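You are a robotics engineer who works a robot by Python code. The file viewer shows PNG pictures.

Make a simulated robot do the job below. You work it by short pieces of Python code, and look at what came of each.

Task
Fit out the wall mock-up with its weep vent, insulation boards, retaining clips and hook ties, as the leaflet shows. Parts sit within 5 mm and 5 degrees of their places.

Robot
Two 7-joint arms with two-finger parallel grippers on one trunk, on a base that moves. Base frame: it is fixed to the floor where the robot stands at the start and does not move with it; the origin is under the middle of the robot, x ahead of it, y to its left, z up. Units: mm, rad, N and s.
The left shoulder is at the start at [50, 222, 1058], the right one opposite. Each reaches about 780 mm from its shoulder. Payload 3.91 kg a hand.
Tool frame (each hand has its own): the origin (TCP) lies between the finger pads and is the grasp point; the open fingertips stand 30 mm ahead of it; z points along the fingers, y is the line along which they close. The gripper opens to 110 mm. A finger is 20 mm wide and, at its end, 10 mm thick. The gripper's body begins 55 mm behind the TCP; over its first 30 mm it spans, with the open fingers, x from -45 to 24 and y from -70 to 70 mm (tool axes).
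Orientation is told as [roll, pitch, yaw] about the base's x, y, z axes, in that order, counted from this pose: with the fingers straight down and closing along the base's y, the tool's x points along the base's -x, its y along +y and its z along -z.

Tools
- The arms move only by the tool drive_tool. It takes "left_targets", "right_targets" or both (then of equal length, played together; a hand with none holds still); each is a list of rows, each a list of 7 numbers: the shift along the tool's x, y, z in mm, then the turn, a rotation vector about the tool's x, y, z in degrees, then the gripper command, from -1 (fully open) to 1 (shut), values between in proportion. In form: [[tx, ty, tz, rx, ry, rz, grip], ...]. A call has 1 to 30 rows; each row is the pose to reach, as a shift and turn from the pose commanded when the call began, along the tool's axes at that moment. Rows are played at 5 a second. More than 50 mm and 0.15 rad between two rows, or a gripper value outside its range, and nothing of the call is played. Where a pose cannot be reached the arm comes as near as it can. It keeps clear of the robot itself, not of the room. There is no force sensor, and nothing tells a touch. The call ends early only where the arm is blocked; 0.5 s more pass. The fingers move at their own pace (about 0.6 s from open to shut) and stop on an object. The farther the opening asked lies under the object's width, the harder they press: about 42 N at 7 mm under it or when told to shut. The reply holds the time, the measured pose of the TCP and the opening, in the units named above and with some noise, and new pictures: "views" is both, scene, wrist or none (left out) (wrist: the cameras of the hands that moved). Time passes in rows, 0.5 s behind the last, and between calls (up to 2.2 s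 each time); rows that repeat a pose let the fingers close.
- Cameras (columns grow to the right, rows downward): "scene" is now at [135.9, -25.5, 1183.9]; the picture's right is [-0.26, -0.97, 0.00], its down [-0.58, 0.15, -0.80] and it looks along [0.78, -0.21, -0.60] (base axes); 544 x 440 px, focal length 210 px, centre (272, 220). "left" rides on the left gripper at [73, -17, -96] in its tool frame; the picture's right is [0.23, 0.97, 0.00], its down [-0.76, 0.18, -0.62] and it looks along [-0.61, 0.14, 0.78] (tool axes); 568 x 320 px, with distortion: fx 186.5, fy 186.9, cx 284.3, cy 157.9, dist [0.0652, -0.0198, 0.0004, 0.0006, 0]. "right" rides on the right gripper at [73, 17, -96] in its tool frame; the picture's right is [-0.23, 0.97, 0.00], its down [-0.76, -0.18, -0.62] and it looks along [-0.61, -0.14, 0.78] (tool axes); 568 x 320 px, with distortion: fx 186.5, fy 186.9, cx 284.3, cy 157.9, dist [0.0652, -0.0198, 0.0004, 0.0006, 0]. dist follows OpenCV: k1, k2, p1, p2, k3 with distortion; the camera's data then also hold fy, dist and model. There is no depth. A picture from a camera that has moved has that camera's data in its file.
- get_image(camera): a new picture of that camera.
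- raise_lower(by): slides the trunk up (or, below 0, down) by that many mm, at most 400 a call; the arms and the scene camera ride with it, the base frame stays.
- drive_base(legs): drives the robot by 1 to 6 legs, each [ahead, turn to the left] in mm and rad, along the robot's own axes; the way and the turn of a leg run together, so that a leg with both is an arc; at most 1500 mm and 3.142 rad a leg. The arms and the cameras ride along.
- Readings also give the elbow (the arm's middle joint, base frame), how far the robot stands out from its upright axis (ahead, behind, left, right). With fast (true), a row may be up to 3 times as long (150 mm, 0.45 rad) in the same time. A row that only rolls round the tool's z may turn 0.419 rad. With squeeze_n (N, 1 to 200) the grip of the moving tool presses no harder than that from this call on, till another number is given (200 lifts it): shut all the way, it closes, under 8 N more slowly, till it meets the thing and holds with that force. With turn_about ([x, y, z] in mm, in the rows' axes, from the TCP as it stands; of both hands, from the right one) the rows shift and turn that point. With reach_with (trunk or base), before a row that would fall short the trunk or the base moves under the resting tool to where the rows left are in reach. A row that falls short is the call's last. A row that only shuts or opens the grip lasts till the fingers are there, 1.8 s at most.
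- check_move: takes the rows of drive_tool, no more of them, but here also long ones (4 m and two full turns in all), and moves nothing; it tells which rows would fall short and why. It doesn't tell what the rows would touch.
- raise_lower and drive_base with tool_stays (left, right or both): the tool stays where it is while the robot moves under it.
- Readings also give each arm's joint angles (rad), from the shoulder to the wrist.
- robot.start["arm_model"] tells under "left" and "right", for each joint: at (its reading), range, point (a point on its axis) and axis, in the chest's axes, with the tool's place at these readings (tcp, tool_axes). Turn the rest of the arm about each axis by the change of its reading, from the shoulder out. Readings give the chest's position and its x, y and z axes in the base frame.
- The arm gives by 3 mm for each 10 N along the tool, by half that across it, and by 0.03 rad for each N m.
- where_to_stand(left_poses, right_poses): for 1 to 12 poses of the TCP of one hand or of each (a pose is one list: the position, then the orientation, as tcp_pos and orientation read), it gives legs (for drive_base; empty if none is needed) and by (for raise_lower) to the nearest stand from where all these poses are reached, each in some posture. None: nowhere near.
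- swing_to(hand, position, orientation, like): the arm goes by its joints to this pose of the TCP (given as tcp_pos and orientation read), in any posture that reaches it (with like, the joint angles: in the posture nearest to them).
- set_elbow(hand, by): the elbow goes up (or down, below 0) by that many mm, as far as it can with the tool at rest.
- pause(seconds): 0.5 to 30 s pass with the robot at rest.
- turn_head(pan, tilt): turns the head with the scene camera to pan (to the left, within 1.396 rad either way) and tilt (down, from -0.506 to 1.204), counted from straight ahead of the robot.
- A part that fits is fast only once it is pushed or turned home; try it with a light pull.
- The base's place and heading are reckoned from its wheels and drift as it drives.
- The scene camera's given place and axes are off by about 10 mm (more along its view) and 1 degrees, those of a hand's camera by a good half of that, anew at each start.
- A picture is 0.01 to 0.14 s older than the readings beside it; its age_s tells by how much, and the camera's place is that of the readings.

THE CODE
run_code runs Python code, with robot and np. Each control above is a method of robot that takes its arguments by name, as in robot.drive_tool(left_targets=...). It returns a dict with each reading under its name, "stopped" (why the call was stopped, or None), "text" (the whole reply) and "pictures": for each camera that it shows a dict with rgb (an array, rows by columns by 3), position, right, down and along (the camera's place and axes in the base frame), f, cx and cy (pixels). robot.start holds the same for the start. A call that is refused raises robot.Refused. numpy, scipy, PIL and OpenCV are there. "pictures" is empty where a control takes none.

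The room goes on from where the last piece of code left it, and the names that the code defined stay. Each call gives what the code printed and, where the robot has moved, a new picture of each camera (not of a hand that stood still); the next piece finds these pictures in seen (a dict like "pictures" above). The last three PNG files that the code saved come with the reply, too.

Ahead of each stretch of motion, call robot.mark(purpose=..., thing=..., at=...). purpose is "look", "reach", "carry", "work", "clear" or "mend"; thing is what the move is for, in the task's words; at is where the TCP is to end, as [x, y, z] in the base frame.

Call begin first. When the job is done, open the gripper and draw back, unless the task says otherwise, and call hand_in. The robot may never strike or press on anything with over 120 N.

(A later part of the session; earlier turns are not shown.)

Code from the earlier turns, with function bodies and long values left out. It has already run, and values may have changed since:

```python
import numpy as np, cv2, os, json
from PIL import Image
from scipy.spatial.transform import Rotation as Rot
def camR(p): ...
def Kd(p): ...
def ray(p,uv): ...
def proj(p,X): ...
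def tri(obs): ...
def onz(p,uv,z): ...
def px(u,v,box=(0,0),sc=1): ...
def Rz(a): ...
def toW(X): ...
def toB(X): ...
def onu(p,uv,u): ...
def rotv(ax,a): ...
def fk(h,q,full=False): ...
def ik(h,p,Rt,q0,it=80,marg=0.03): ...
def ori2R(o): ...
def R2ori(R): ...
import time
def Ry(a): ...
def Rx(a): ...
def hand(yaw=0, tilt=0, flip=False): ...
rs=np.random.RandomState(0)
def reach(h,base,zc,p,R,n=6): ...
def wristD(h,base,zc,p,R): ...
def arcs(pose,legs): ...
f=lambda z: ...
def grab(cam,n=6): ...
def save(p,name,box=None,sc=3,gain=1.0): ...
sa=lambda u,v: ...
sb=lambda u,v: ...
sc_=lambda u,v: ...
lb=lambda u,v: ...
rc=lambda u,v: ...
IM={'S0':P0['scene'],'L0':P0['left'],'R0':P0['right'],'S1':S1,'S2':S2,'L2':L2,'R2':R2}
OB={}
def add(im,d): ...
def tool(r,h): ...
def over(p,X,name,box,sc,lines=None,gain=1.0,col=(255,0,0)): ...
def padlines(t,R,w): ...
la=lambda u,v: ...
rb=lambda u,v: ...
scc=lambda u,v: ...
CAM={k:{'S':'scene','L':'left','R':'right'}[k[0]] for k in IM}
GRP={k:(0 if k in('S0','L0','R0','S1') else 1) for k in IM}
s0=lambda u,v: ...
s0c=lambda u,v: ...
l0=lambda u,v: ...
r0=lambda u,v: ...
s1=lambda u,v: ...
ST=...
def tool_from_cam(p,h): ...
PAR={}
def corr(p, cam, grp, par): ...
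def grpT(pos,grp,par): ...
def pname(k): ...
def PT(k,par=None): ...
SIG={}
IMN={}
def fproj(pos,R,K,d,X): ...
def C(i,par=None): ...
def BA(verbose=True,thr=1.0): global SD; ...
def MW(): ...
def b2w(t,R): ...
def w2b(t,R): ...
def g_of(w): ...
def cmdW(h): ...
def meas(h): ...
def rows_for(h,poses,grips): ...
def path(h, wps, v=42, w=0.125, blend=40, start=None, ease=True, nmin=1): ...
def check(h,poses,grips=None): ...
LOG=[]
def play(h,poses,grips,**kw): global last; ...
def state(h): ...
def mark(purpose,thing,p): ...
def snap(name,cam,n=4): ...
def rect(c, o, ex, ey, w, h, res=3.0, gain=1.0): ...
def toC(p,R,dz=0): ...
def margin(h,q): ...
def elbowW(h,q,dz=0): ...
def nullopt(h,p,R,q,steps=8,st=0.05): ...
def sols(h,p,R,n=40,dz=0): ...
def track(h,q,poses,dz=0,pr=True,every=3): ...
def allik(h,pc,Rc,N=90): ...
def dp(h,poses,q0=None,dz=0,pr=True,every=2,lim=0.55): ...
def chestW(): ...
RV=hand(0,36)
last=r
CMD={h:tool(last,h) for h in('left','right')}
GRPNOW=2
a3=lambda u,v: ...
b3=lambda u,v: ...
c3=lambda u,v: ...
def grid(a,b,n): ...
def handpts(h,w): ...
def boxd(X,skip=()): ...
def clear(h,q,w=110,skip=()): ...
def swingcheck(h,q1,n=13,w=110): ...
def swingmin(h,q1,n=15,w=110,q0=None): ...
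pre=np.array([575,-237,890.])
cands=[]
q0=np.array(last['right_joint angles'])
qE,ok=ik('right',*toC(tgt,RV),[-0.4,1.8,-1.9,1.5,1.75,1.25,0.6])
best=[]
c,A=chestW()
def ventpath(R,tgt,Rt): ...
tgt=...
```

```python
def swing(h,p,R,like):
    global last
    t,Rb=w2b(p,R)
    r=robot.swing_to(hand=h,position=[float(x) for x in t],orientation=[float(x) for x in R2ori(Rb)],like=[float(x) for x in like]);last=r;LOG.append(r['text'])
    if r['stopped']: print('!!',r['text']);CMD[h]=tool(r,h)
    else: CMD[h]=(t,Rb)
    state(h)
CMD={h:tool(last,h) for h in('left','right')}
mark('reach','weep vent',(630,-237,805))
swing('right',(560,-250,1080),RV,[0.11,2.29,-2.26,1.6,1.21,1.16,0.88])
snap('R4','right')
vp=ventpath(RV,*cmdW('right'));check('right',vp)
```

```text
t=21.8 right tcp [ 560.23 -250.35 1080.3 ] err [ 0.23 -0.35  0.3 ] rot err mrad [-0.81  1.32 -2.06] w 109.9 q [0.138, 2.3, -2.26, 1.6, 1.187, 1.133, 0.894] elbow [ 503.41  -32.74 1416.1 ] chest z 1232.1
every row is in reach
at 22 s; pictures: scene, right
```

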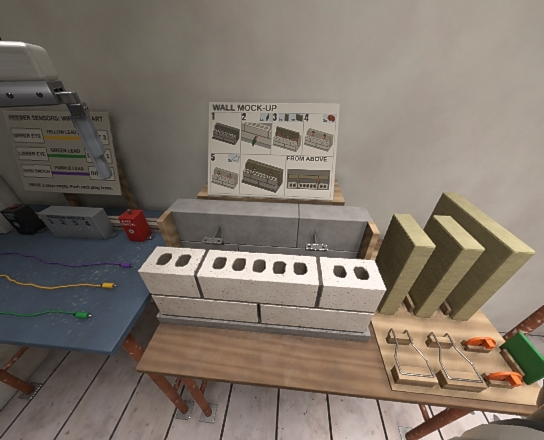

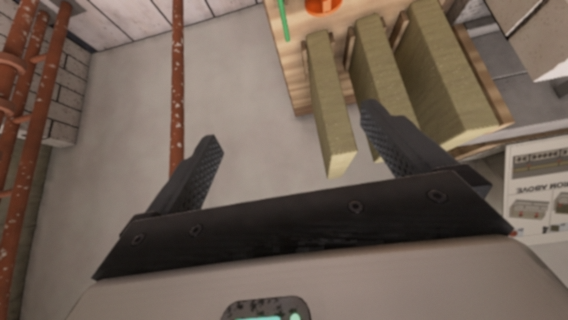

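```python
ps,gs=path('right',[((590,-237,865),RV,g_of(40))])
play('right',ps,gs)
c=snap('R5','right')
def boxlines(a,b,T=None):
    a=np.array(a,float);b=np.array(b,float);cs=np.array([[x,y,z] for x in(a[0],b[0]) for y in(a[1],b[1]) for z in(a[2],b[2])])
    if T is not None: cs=T[0]+cs@T[1].T
    return [cs[[0,1,3,2,0]],cs[[4,5,7,6,4]],cs[[0,4]],cs[[1,5]],cs[[2,6]],cs[[3,7]]]
over(c,None,'a.png',(200,0,520,200),4.5,boxlines([635,-241,724],[723.5,-233,811]),1.2)
save(IM['R4'],'b.png',(250,0,568,200),4.5)
for n in('R4','R5'):
    t,R=b2w(*tool_from_cam(IM[n],'right'));print(t,Rot.from_matrix(R@RV.T).as_rotvec()*1000)
```

```text
t=23.6 right tcp [ 588.39 -235.22  862.7 ] err [-1.61  1.78 -2.3 ] rot err mrad [4.05 0.32 3.47] w 39.8 q [0.297, 1.686, -2.403, 1.379, 1.689, 1.063, 0.6] elbow [ 554.7   -78.81 1245.6 ] chest z 1232.9
[ 560.33 -251.04 1079.98] [-2.57  0.89 -1.16]
[ 588.89 -235.05  862.82] [4.57 0.29 1.62]
at 24 s; pictures: scene, right, a.png, b.png
```

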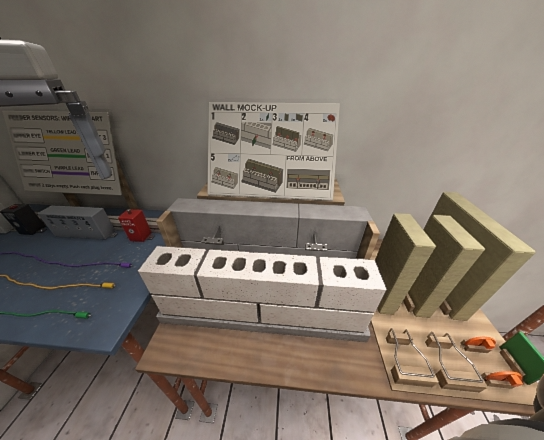

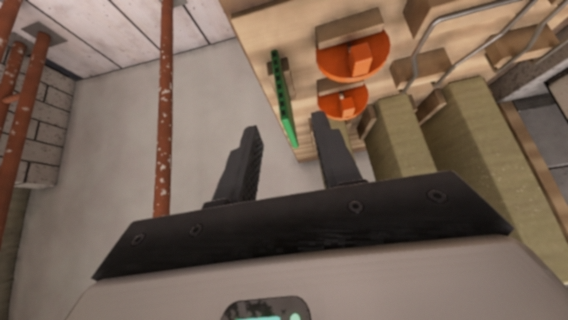

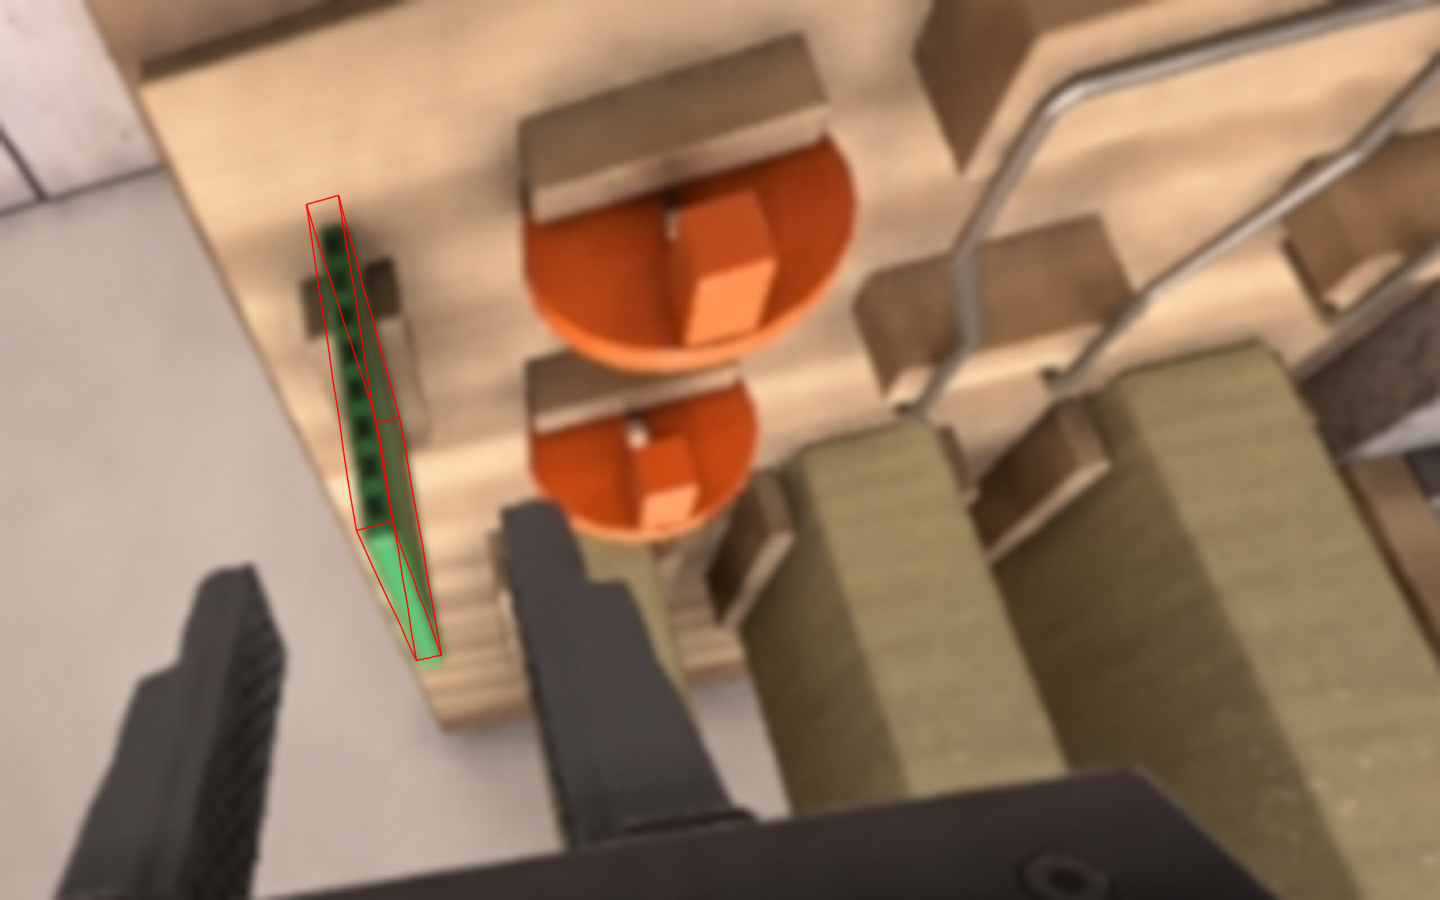

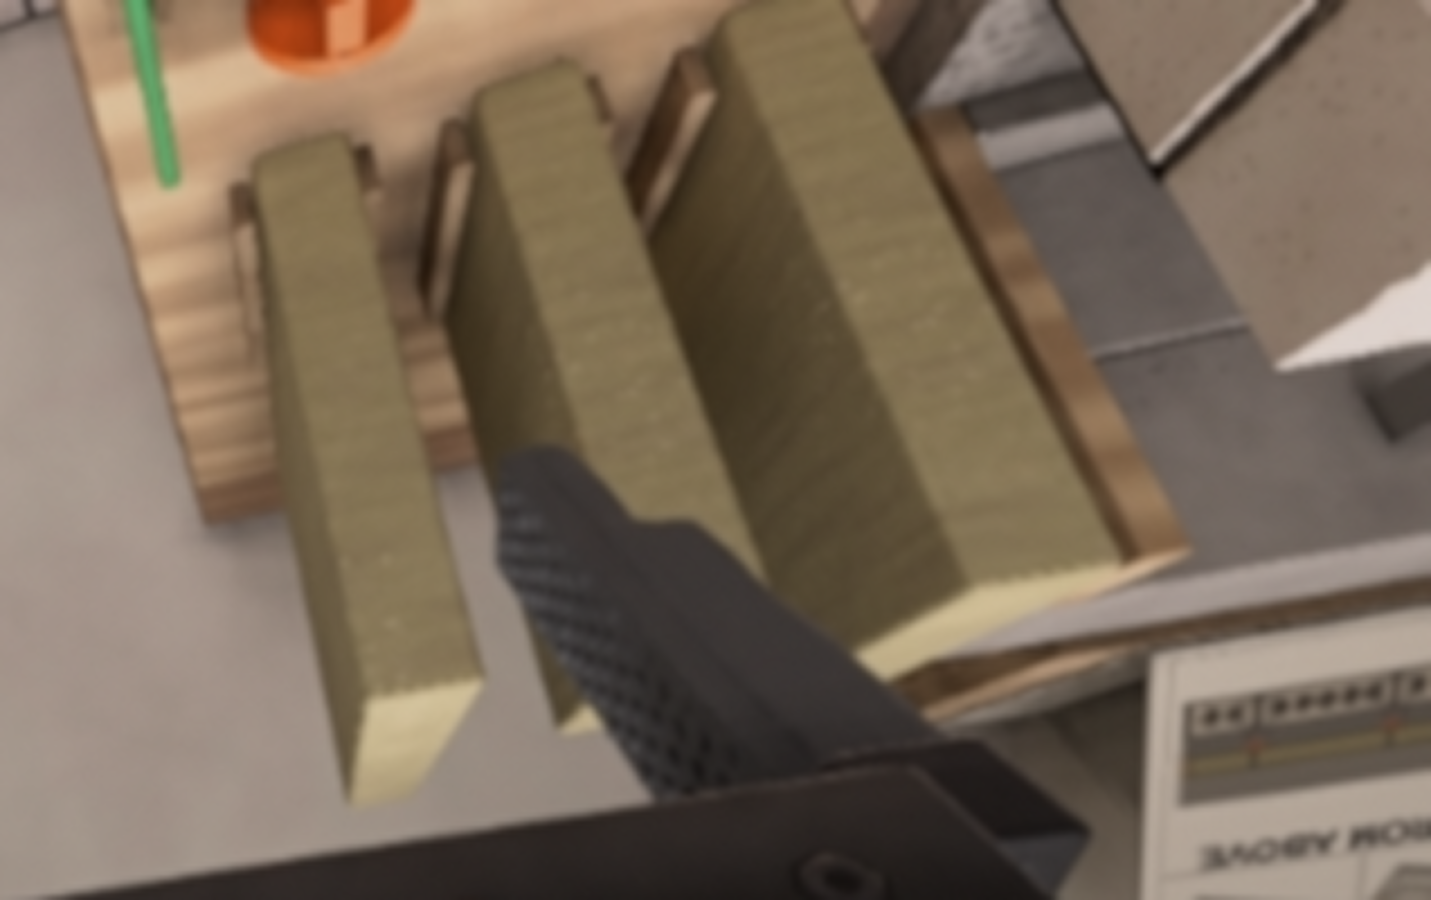

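```python
a5=lambda u,v:px(u,v,(200,0),4.5); b4=lambda u,v:px(u,v,(250,0),4.5)
add('R5',{'ventTF':a5(380,531),'ventTB':a5(431,665),'ventBF':a5(332,226),'trayFR':a5(141,83),'tabBR':a5(445,731)})
add('R4',{'b3FR':b4(367,696),'b3FL':b4(484,678),'b3BR':b4(352,806),'b1FR':b4(970,586),'b1FL':b4(1125,562),'b2BR':b4(556,733),'stopRFi':b4(1193,550),'brRB':b4(1275,371),'ventTB':b4(172,186),'tabBR':b4(207,524)})
add('S0',{'ventBF':s0c(840,1003)});add('S3',{'ventBF':a3(955,1200)})
ST['ventBF']=('ventTF_0','vVent',None)
for k in('clip1','clip2'): SIG[k]=1.0
for k in('b1dL','b1dR','b2dL','b2dR','b3dL','b3dR'): OB.pop(k,None)
for i in IM:
    IMN[i]=(0.5,1.0)
t0=time.time();BA();print(time.time()-t0)
```

```text
rms 0.45
[('S0', 'vjTR', [-1.1, -0.0]), ('S0', 'vjBL', [1.2, -0.0]), ('S0', 'clip1', [-0.2, 1.2]), ('R0', 'tabFR', [-0.1, 1.4]), ('S2', 'leafj2', [-0.3, -1.1]), ('S2', 'b3BR', [1.4, 0.4]), ('L2', 'jLB1', [-0.9, 0.7]), ('R2', 'leafjD', [0.5, -1.0]), ('S3', 'b3BR', [1.1, 0.2]), ('R3', 'bladeR', [-0.4, 1.5]), ('R3', 'stopRFo', [1.0, 0.7]), ('L2', '(-10, -55, 30)', [0.3, 1.3]), ('L2', '(10, 55, 30)', [-1.7, -1.4]), ('L2', '(-10, 55, 30)', [-2.2, 0.1]), ('R2', '(10, -55, 30)', [0.1, -1.5]), ('R2', '(-10, -55, 30)', [1.2, -0.1]), ('R2', '(10, 55, 30)', [-0.6, -1.4]), ('R2', '(-10, 55, 30)', [0.7, 1.4]), ('S2', '(-10, -55, 30)', [-0.5, -1.1]), ('S2', '(10, 55, 30)', [0.5, -1.1])]
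scene_t0=3.2(0.9) scene_r0=3.6(1.7) scene_t1=-7.0(1.1) scene_r1=1.4(1.9) scene_t2=-2.8(0.9) scene_r2=-1.8(1.3) left_t0=-8.0(0.6) left_r0=-20.8(2.5) left_t1=-1.5(0.6) left_r1=7.2(2.9) left_t2=6.8(0.9) left_r2=9.3(1.9) right_t0=-0.6(0.5) right_r0=-7.5(2.1) right_t1=2.9(0.6) right_r1=-2.5(1.6) right_t2=0.3(0.7) right_r2=-5.0(1.5) g0_a=18.6(2.0) g0_x=5.2(1.3) g0_y=0.7(2.0) g2_a=-1.1(1.4) g2_x=0.5(0.9) g2_y=1.4(1.4) th=29.6(2.0) uF=713.5(1.1) vL=744.2(1.7) zT=959.8(0.9) uB=803.8(1.2) vR=145.3(1.8) vjL1=600.8(1.7) vjL2=591.7(1.7) vjR1=297.1(1.8) vjR2=287.0(1.8) uH=843.5(1.3) hL1_1=616.8(1.8) zH=960.1(1.3) hL2_1=576.0(1.8) hR1_1=312.8(1.8) hR2_1=272.5(1.8) uL=916.0(1.3) bladeL_1=596.4(1.9) zBl=957.6(1.4) bladeR_1=293.0(1.9) uLB=996.8(1.5) vSLo=762.0(1.8) zL=1005.7(1.1) vSRo=126.8(1.9) vlj=344.4(1.8) zLj=884.8(1.6) uS=859.3(1.2) vSLi=744.9(1.8) zS=1005.8(0.9) vSRi=144.8(1.8) vV1=448.4(1.8) zVT=859.0(1.2) vV2=439.6(1.8) zVB=768.1(1.4) leafj2_1=544.7(1.9) uTr=599.0(1.5) trayFR_1=-269.2(2.2) zTr=722.8(1.5) trayFL_1=97.6(2.0) tabFR_0=584.0(1.9) tabFR_1=-273.3(2.5) tabFR_2=714.6(2.1) ventTF_0=636.9(1.5) vVent=-239.5(2.0) zVent=812.0(0.9) ventTB_0=725.9(1.5) clip1_0=623.0(3.0) clip1_1=-165.7(3.1) clip1_2=786.7(3.7) clip2_0=702.9(3.8) clip2_1=-166.3(3.2) clip2_2=786.1(3.8) ub1F=799.9(1.1) vb1L=68.5(1.8) zb=1022.7(0.7) vb1R=21.2(1.9) ub1B=938.6(1.3) ub2F=800.3(1.2) vb2L=-41.8(1.9) vb2R=-89.3(1.9) ub2B=939.5(1.3) ub3F=800.3(1.3) vb3L=-151.3(2.0) vb3R=-198.4(2.0) ub3B=1091.5(1.6) ventBF_2=730.4(1.3) tabBR_0=1191.3(9.9) tabBR_1=-272.5(2.8) tabBR_2=713.6(4.2)
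10.755070924758911
at 24 s; pictures: none, as the robot has not moved
```

```python
def b2w(t,R):
    p,M=grpT(np.array(t,float),GRPNOW,PAR);return p,M@R
def w2b(t,R):
    o,M=grpT(np.zeros(3),GRPNOW,PAR);return M.T@(np.array(t,float)-o),M.T@R
def mark(purpose,thing,p): robot.mark(purpose=purpose,thing=thing,at=[float(x) for x in w2b(p,np.eye(3))[0]])
def tcam(n): # tool pose in W at the time of hand picture n
    h=CAM[n];t,R=tool_from_cam(IM[n],h);p,M=grpT(t,GRP[n],PAR);return p,M@R
def hold(h,g,n=1,**kw):
    return play(h,[cmdW(h)]*n,[g]*n,**kw)
vv=PAR['vVent'];gp=np.array([PAR['ventTF_0']-3,vv,PAR['zVent']-2])
print(cmdW('right')[0],tcam('R5')[0],gp)
ps,gs=path('right',[(gp,RV,g_of(30))],v=25)
play('right',ps,gs)
c=snap('R6','right')
over(c,None,'a.png',(200,0,420,200),5,boxlines([PAR['ventTF_0'],vv-3.5,PAR['ventBF_2']],[PAR['ventTB_0'],vv+3.5,PAR['zVent']])+padlines(*tcam('R6'),last['right_width']),1.3)
print(tcam('R6')[0])
```

```text
[ 589.24 -238.64  865.  ] [ 588.15 -236.68  862.82] [ 633.87 -239.48  809.96]
t=25.0 right tcp [ 635.15 -239.89  810.  ] err [ 1.28 -0.42  0.04] rot err mrad [-1.62 -0.68 -1.87] w 29.8 q [0.101, 1.496, -2.171, 1.143, 1.752, 0.976, 0.693] elbow [ 561.25  -74.79 1196.2 ] chest z 1235.2
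[ 635.08 -238.41  808.93]
at 25 s; pictures: scene, right, a.png
```

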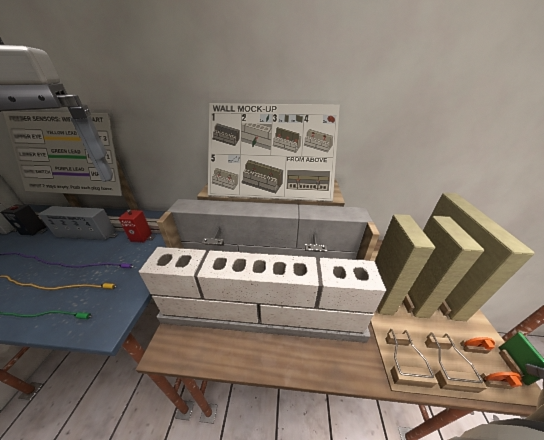

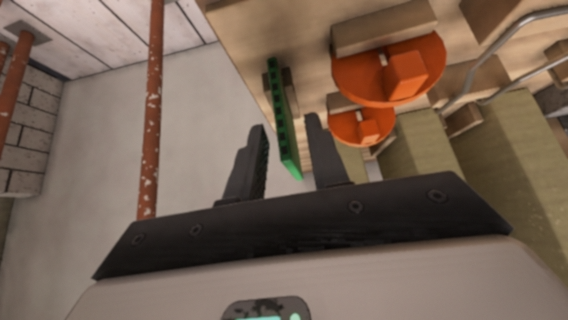

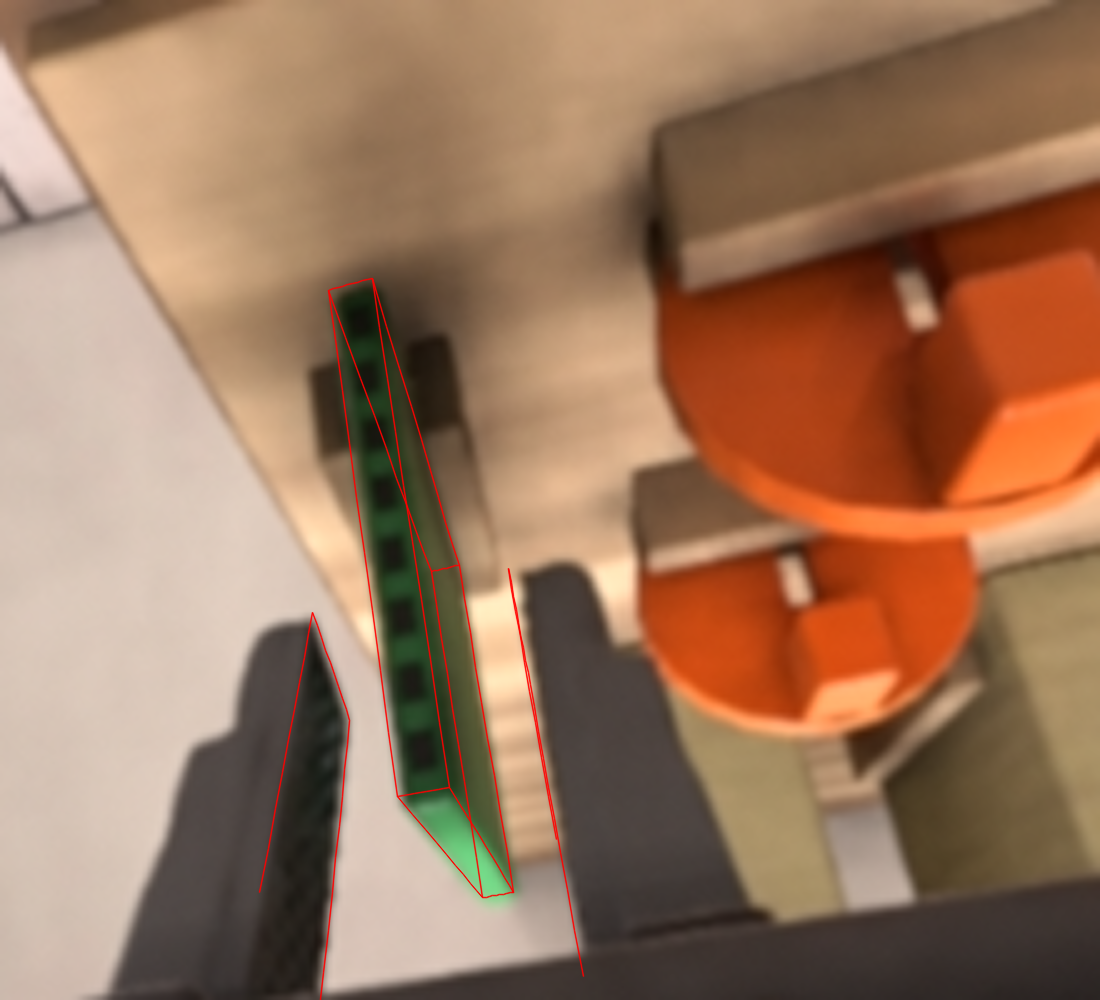

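```python
p,R=cmdW('right');p=p+[0,-1.5,0]
play('right',[(p,R)]*5,[0.6,1,1,1,1],squeeze_n=35)
snap('R7','right');GV=tcam('R7')
mark('carry','weep vent',(688,444,838))
ps,gs=path('right',[(p+[0,0,35],R,1,20),(p+[-8,0,90],R,1)],blend=15)
play('right',ps,gs)
c=snap('R8','right')
def inhand(T,X): return (np.array(X)-T[0])@T[1]
def outhand(T,X): return T[0]+np.array(X)@T[1].T
VL=[inhand(GV,l) for l in boxlines([PAR['ventTF_0'],vv-3.5,PAR['ventBF_2']],[PAR['ventTB_0'],vv+3.5,PAR['zVent']])]
a=over(C('R7'),None,None,(230,30,350,200),6,[outhand(GV,l) for l in VL]+padlines(*GV,last['right_width']),1.4)
b=over(c,None,None,(230,30,350,200),6,[outhand(tcam('R8'),l) for l in VL],1.4)
Image.fromarray(np.hstack([a,b])).save('a.png');print(GV[0])
```

```text
t=26.6 right tcp [ 633.23 -240.88  810.1 ] err [-0.64  0.1   0.14] rot err mrad [-0.81 -0.68  0.72] w 7.4 q [0.098, 1.494, -2.175, 1.136, 1.751, 0.981, 0.7] elbow [ 561.25  -74.79 1196.2 ] chest z 1235.2
t=28.0 right tcp [ 623.5  -241.11  899.1 ] err [-2.37 -0.13 -0.86] rot err mrad [-0.81 -0.68 -0.28] w 7.4 q [0.101, 1.803, -2.107, 1.408, 1.581, 0.963, 0.684] elbow [ 552.91  -75.2  1287.8 ] chest z 1235.1
[ 634.59 -241.21  809.11]
at 28 s; pictures: scene, right, a.png
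```

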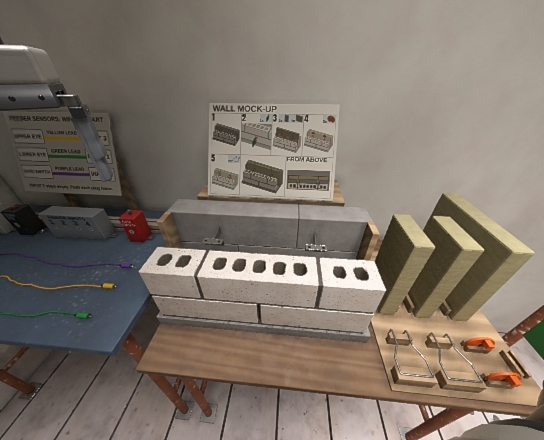

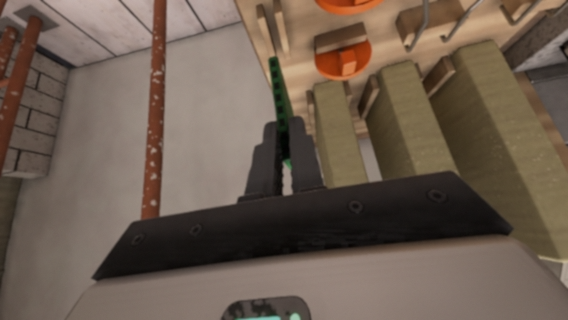

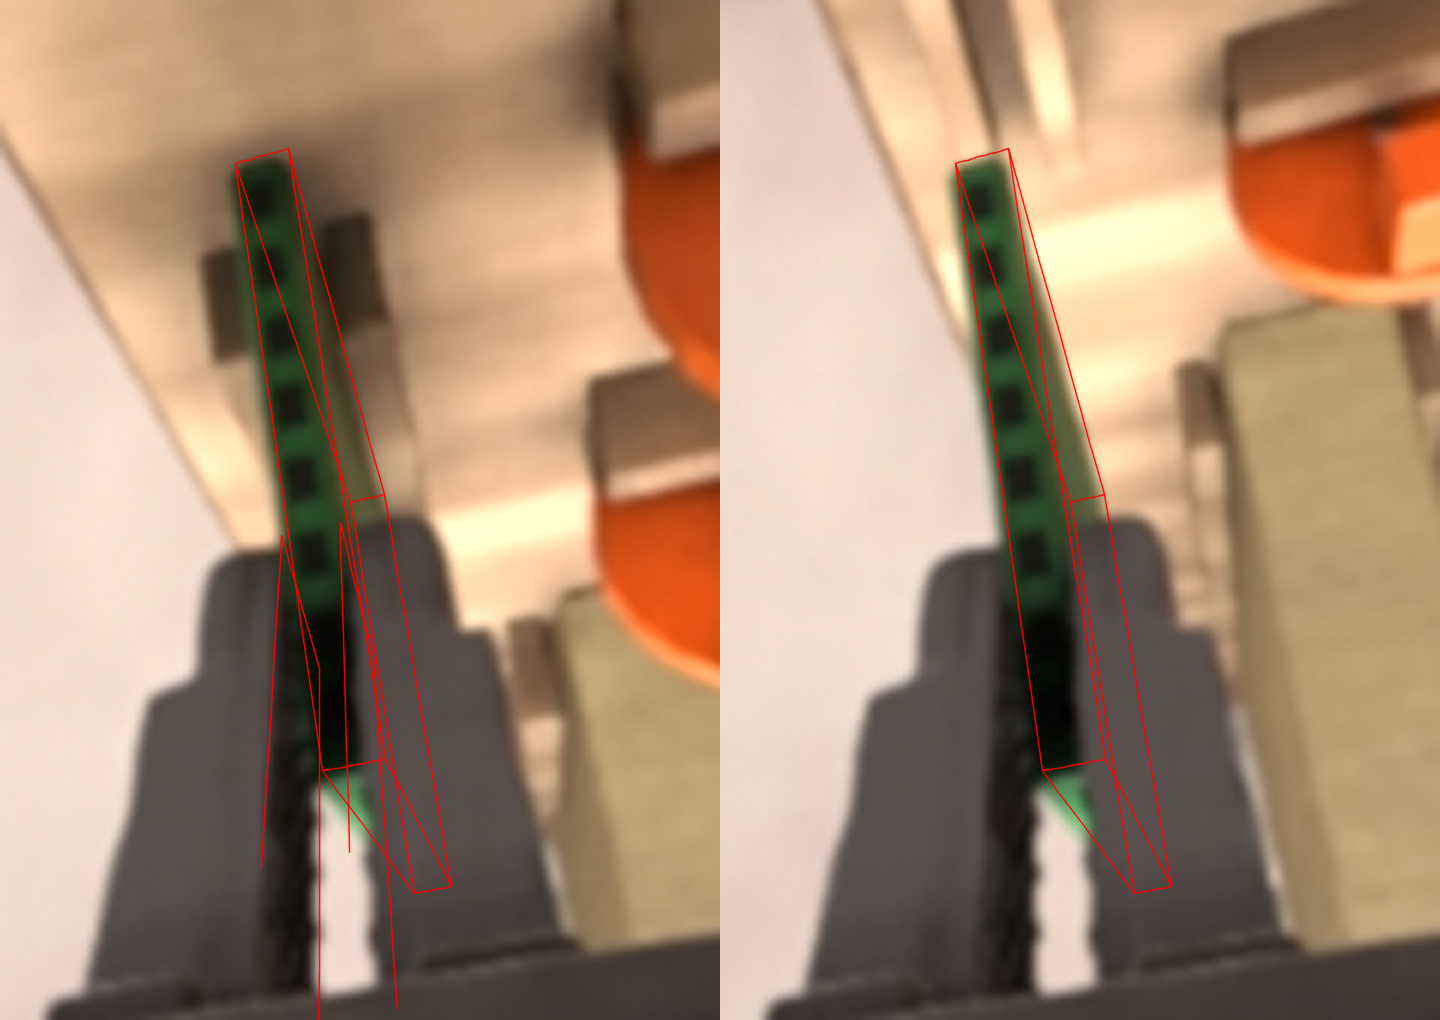

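```python
vj=(PAR['vV1']+PAR['vV2'])/2
ps,gs=path('right',[((620,-100,903),RV,1),((604,110,865),RV,1),((598,380,851),RV,1),((603,vj-0.8,851),RV,1)],blend=60)
print(len(ps));r=check('right',ps,gs)
if 'every row' in r['text']:
    play('right',ps,gs)
    c=snap('R9','right');cs=snap('S9','scene')
    JL=[[[PAR['uF'],PAR['vV1'],PAR['zVB']],[PAR['uF'],PAR['vV1'],PAR['zVT']],[PAR['uF'],PAR['vV2'],PAR['zVT']],[PAR['uF'],PAR['vV2'],PAR['zVB']],[PAR['uF'],PAR['vV1'],PAR['zVB']]]]
    T=tcam('R9');print(T[0],Rot.from_matrix(T[1]@GV[1].T).as_rotvec()*1000)
    a=over(c,None,None,(200,20,400,210),5,JL,1.2,col=(0,0,255))
    Image.fromarray(a).save('a.png')
    over(cs,None,'b.png',(200,270,340,410),7,JL+[outhand(T,l) for l in VL])
```

```text
18
every row is in reach
t=32.9 right tcp [602.51 442.99 851.7 ] err [-0.49 -0.21  0.7 ] rot err mrad [ 3.22 -4.69 -0.34] w 7.4 q [0.003, 0.152, -0.833, 1.988, 2.62, 1.726, -1.874] elbow [443.23 164.68 935.4 ] chest z 1233.5
[602.99 442.47 851.57] [ 2.47  0.01 -0.56]
at 33 s; pictures: scene, right, a.png, b.png
```

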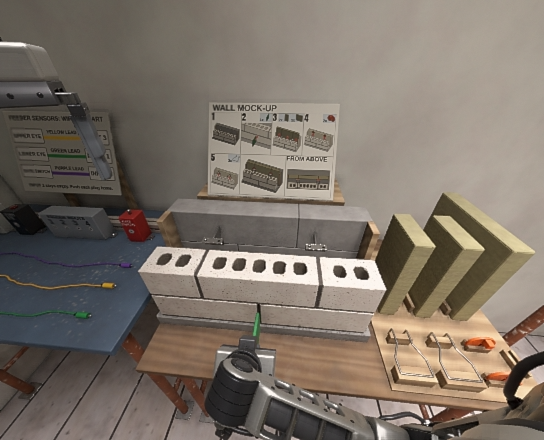

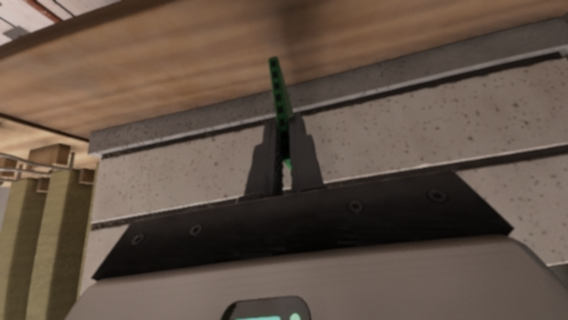

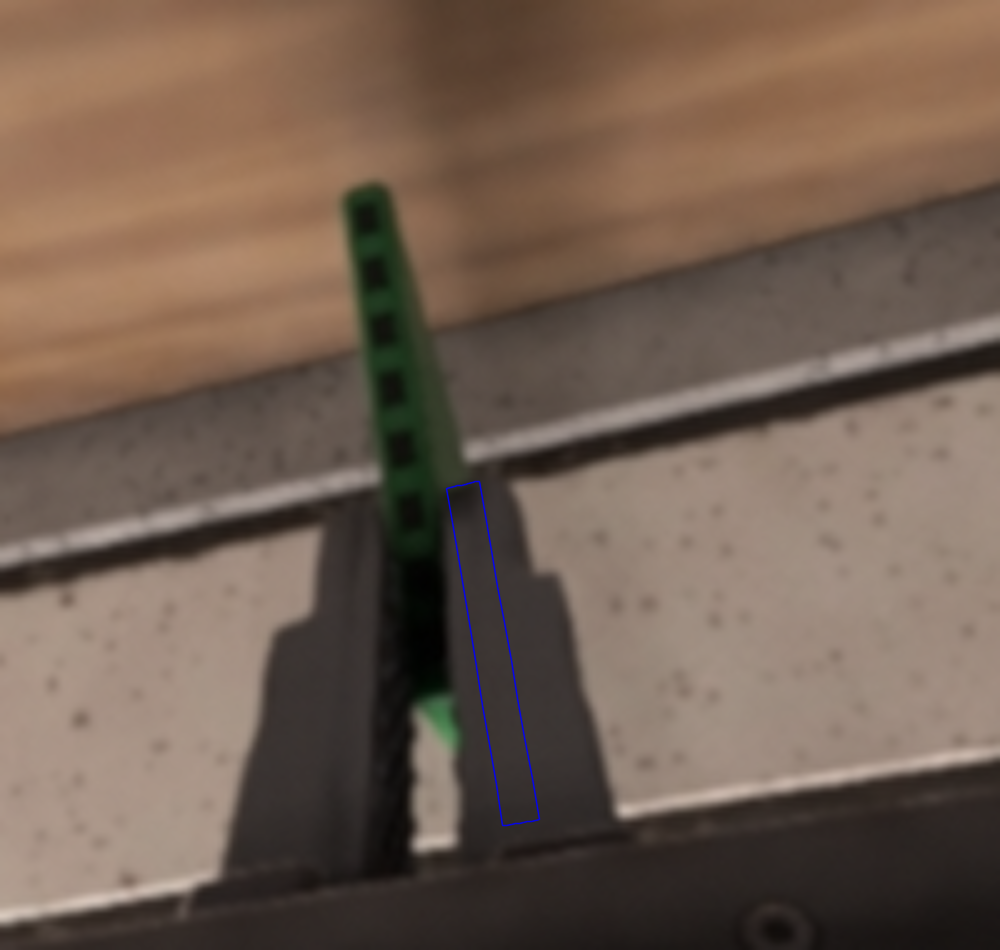

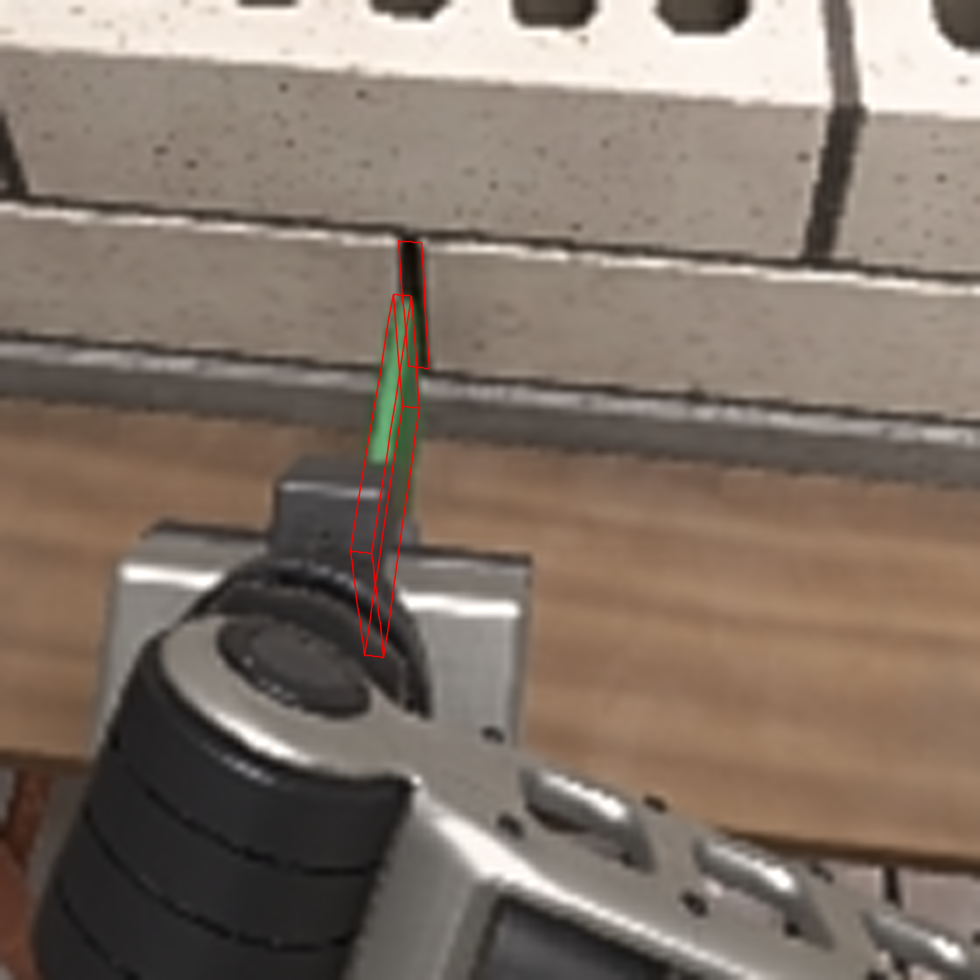

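```python
def samp(c,X):
    uv=proj(c,X.reshape(-1,3)).astype(np.float32)
    out=np.concatenate([cv2.remap(np.asarray(c['rgb'],np.float32),uv[i:i+30000,0][None],uv[i:i+30000,1][None],cv2.INTER_CUBIC)[0] for i in range(0,len(uv),30000)])
    return out.reshape(*X.shape[:-1],3)
def prof(c,a,b,d,ts,n=30):
    # mean colour along the line a-b, shifted by t*d
    L=np.linspace(np.array(a,float),np.array(b,float),n);X=L[None]+np.array(ts)[:,None,None]*np.array(d,float)
    return samp(c,X).mean(1)
import matplotlib;matplotlib.use('Agg');import matplotlib.pyplot as plt
ts=np.arange(-20,20.1,.25);uF=PAR['uF']
fig,ax=plt.subplots(2,2,figsize=(14,10))
for nm in('S3','S9'):
    ax[0,0].plot(vj+ts,prof(C(nm),[uF,vj,832],[uF,vj,852],[0,1,0],ts).mean(1),label=nm)
ax[0,0].plot(vj+ts,prof(C('S3'),[uF,vj,775],[uF,vj,800],[0,1,0],ts).mean(1),label='S3 low')
zt=T[0][2]+3
for ua,ub in((672,688),(645,662)):
    pr=prof(cs,[ua,vj,zt],[ub,vj,zt],[0,1,0],ts);ax[0,1].plot(vj+ts,pr[:,1],label=f'G {ua}');ax[0,1].plot(vj+ts,pr[:,0],'--')
zs=np.arange(735,880,.5)
for va,vb in((380,415),(490,540)):
    ax[1,0].plot(zs,prof(c,[uF,va,0],[uF,vb,0],[0,0,1],zs).mean(1),label=str(va))
ax[1,0].plot(zs,prof(cs,[uF,330,0],[uF,400,0],[0,0,1],zs).mean(1),label='head')
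for a_ in ax.ravel(): a_.grid();a_.legend()
plt.tight_layout();plt.savefig('a.png',dpi=90);plt.close()
Image.fromarray(rect(c,[uF,800,900],[0,-1,0],[0,0,-1],700,200,2,1.3)).save('b.png')
print(outhand(T,VL[0])[:,1],outhand(T,VL[1])[:,1],vj)
```

```text
Traceback (most recent call last):
  File "code35", line 10, in <module>
    import matplotlib;matplotlib.use('Agg');import matplotlib.pyplot as plt
    ^^^^^^^^^^^^^^^^^
ModuleNotFoundError: No module named 'matplotlib'
at 33 s; pictures: none, as the robot has not moved
```

```python
def plot(curves,title='',W=700,H=420,step=None):
    a=np.full((H,W,3),255,np.uint8);xs=np.concatenate([c_[0] for c_ in curves]);ys=np.concatenate([c_[1] for c_ in curves])
    x0,x1,y0,y1=xs.min(),xs.max(),ys.min()-2,ys.max()+2
    fx=lambda x:(10+(x-x0)/(x1-x0)*(W-20));fy=lambda y:H-25-(y-y0)/(y1-y0)*(H-45)
    step=step or (5 if x1-x0<70 else 10 if x1-x0<160 else 20)
    for x in np.arange(np.ceil(x0/step)*step,x1+1e-6,step):
        cv2.line(a,(int(fx(x)),15),(int(fx(x)),H-22),(210,210,210),1);cv2.putText(a,f'{x:g}',(int(fx(x))-14,H-8),0,.4,(0,0,0),1)
    cols=[(220,0,0),(0,150,0),(0,0,230),(200,120,0),(160,0,160),(0,160,160)]
    for i,c_ in enumerate(curves):
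        cv2.polylines(a,[np.c_[fx(np.array(c_[0])),fy(np.array(c_[1]))].round().astype(np.int32)],False,cols[i%6],1,cv2.LINE_AA)
        if len(c_)>2: cv2.putText(a,c_[2],(150+i*90,12),0,.45,cols[i%6],1)
    cv2.putText(a,title,(5,12),0,.45,(0,0,0),1);return a
ts=np.arange(-20,20.1,.25);uF=PAR['uF']
p1=plot([(vj+ts,prof(C(nm),[uF,vj,832],[uF,vj,852],[0,1,0],ts).mean(1),nm) for nm in('S3','S9')]+[(vj+ts,prof(C('S3'),[uF,vj,775],[uF,vj,800],[0,1,0],ts).mean(1),'S3 low')],'joint')
zt=T[0][2]+3;cu=[]
for ua,ub in((672,688),(645,662)):
    pr=prof(cs,[ua,vj,zt],[ub,vj,zt],[0,1,0],ts);cu+=[(vj+ts,pr[:,1],f'G{ua}'),(vj+ts,pr[:,0],f'R{ua}')]
p2=plot(cu,'vent top')
zs=np.arange(735,880,.5)
p3=plot([(zs,prof(c,[uF,va,0],[uF,vb,0],[0,0,1],zs).mean(1),str(va)) for va,vb in((380,415),(490,540))]+[(zs,prof(cs,[uF,330,0],[uF,400,0],[0,0,1],zs).mean(1),'head')],'z',W=1400)
Image.fromarray(np.vstack([np.hstack([p1,p2]),p3])).save('a.png')
Image.fromarray(rect(c,[uF,800,900],[0,-1,0],[0,0,-1],700,200,2,1.3)).save('b.png')
print(outhand(T,VL[0]),outhand(T,VL[1]),vj)
```

```text
[[605.27 440.9  772.86]
 [605.27 440.7  854.42]
 [605.27 447.7  854.43]
 [605.27 447.9  772.88]
 [605.27 440.9  772.86]] [[694.34 440.85 772.86]
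 [694.34 440.65 854.41]
 [694.34 447.65 854.43]
 [694.34 447.85 772.88]
 [694.34 440.85 772.86]] 444.0009750484737
at 33 s; pictures: a.png, b.png
```

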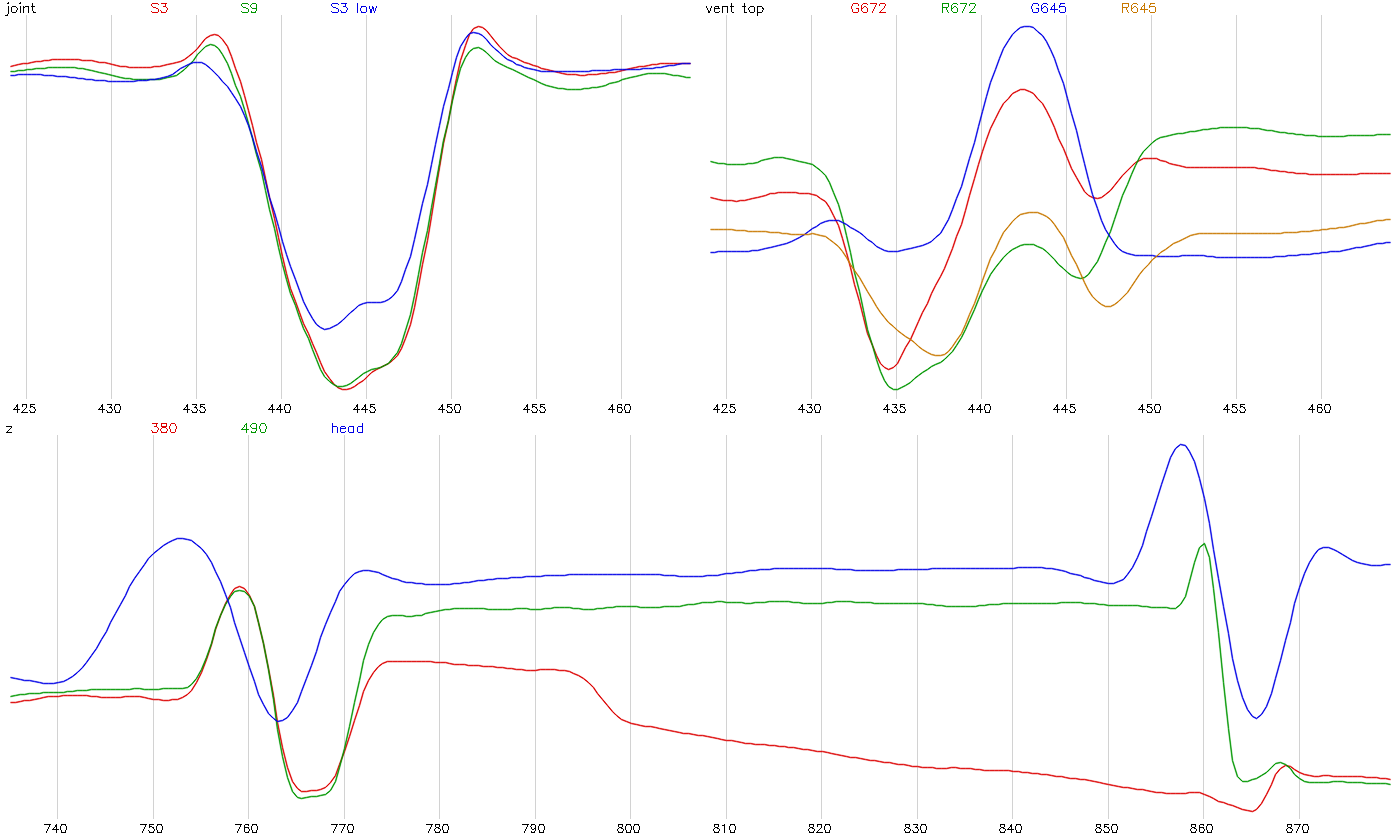

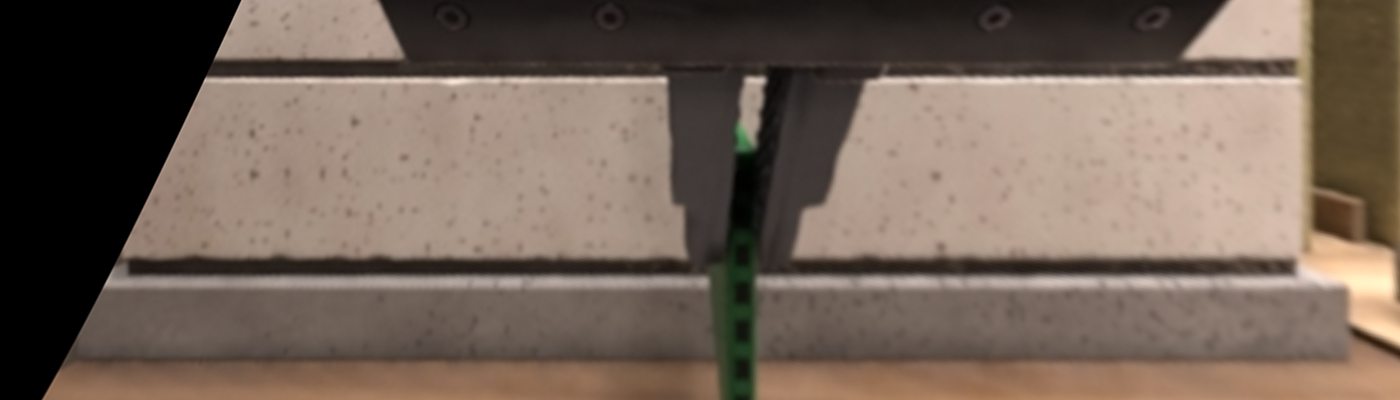

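```python
def dmove(h,d,v=15,g=None,blend=0,**kw):
    p,R=cmdW(h);d=np.atleast_2d(np.array(d,float))
    ps,gs=path(h,[(p+x,R,g) for x in d],v=v,blend=blend);return play(h,ps,gs,**kw)
dmove('right',[[10,1.2,1.2],[30,1.2,1.2]],v=8)
c=snap('R10','right');cs=snap('S10','scene');T=tcam('R10');print(T[0],Rot.from_matrix(T[1]@GV[1].T).as_rotvec()*1000)
a=over(c,None,None,(230,30,350,200),5,[outhand(T,l) for l in VL],1.4)
b=over(cs,None,None,(225,290,295,375),10,None)
Image.fromarray(np.hstack([a,b])).save('a.png')
```

```text
t=34.4 right tcp [631.96 443.44 852.5 ] err [-1.04 -0.96  0.3 ] rot err mrad [ 3.22 -4.69 -0.34] w 7.4 q [0.007, 0.122, -0.721, 1.958, 2.635, 1.665, -1.969] elbow [442.57 173.59 936.5 ] chest z 1233.6
[633.18 445.02 852.7 ] [ 4.83 -0.58  1.26]
at 34 s; pictures: scene, right, a.png
```

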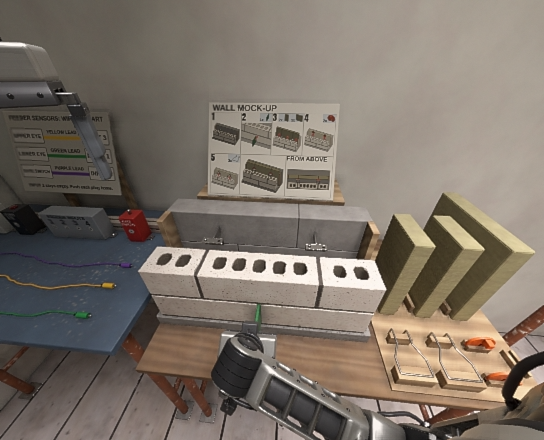

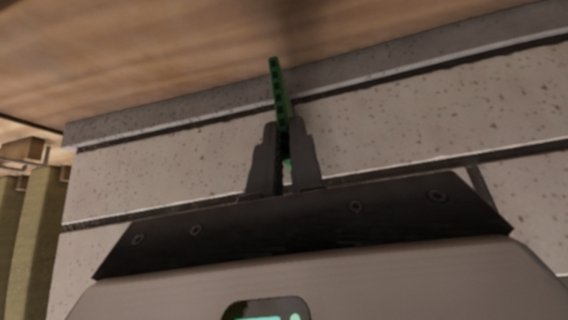

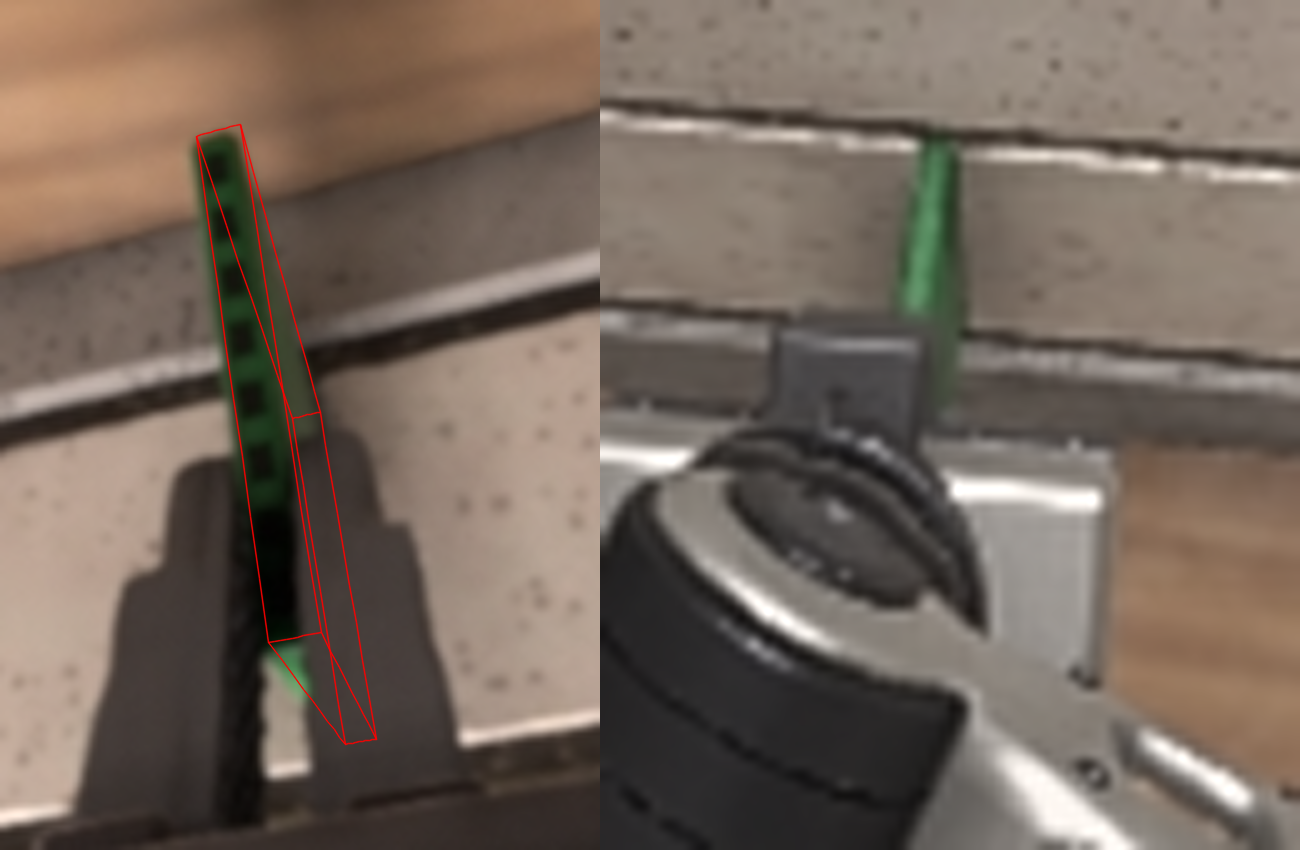

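```python
dmove('right',[49,0,-1.0],v=14)
c=snap('R11','right');T=tcam('R11');print(T[0])
a=over(c,None,None,(200,30,380,220),4,[outhand(T,l) for l in VL],1.4)
p,R=cmdW('right')
mark('work','weep vent',(689,p[1],826))
ps=[(p,R)]*2+[(p+d,R) for d in([-8,0,0],[-22,0,-2],[-33,0,-9],[-35,0,-20],[-34,0,-26],[-33,0,-26])]
gs=[g_of(20),g_of(20),g_of(20),g_of(20),g_of(20),g_of(8),1,1]
play('right',ps,gs)
c=snap('R12','right');cs=snap('S12','scene')
b=over(c,None,None,(200,30,380,220),4,None,1.4)
Image.fromarray(np.hstack([a,b])).save('a.png');save(cs,'b.png',(215,280,305,370),9)
```

```text
t=35.9 right tcp [681.04 442.75 852.1 ] err [-0.96 -1.65  0.9 ] rot err mrad [ 4.85 -1.69  1.84] w 7.4 q [0.016, 0.024, -0.515, 1.883, 2.632, 1.546, -2.154] elbow [433.39 195.32 934.1 ] chest z 1233.1
[682.17 445.05 850.63]
t=38.1 right tcp [649.57 444.69 824.  ] err [ 0.57  0.29 -1.2 ] rot err mrad [ 2.43  2.32 -0.93] w 0.2 q [-0.023, 0.075, -0.632, 1.857, 2.613, 1.534, -2.009] elbow [429.23 179.66 935.4 ] chest z 1233.0
at 38 s; pictures: scene, right, a.png, b.png
```

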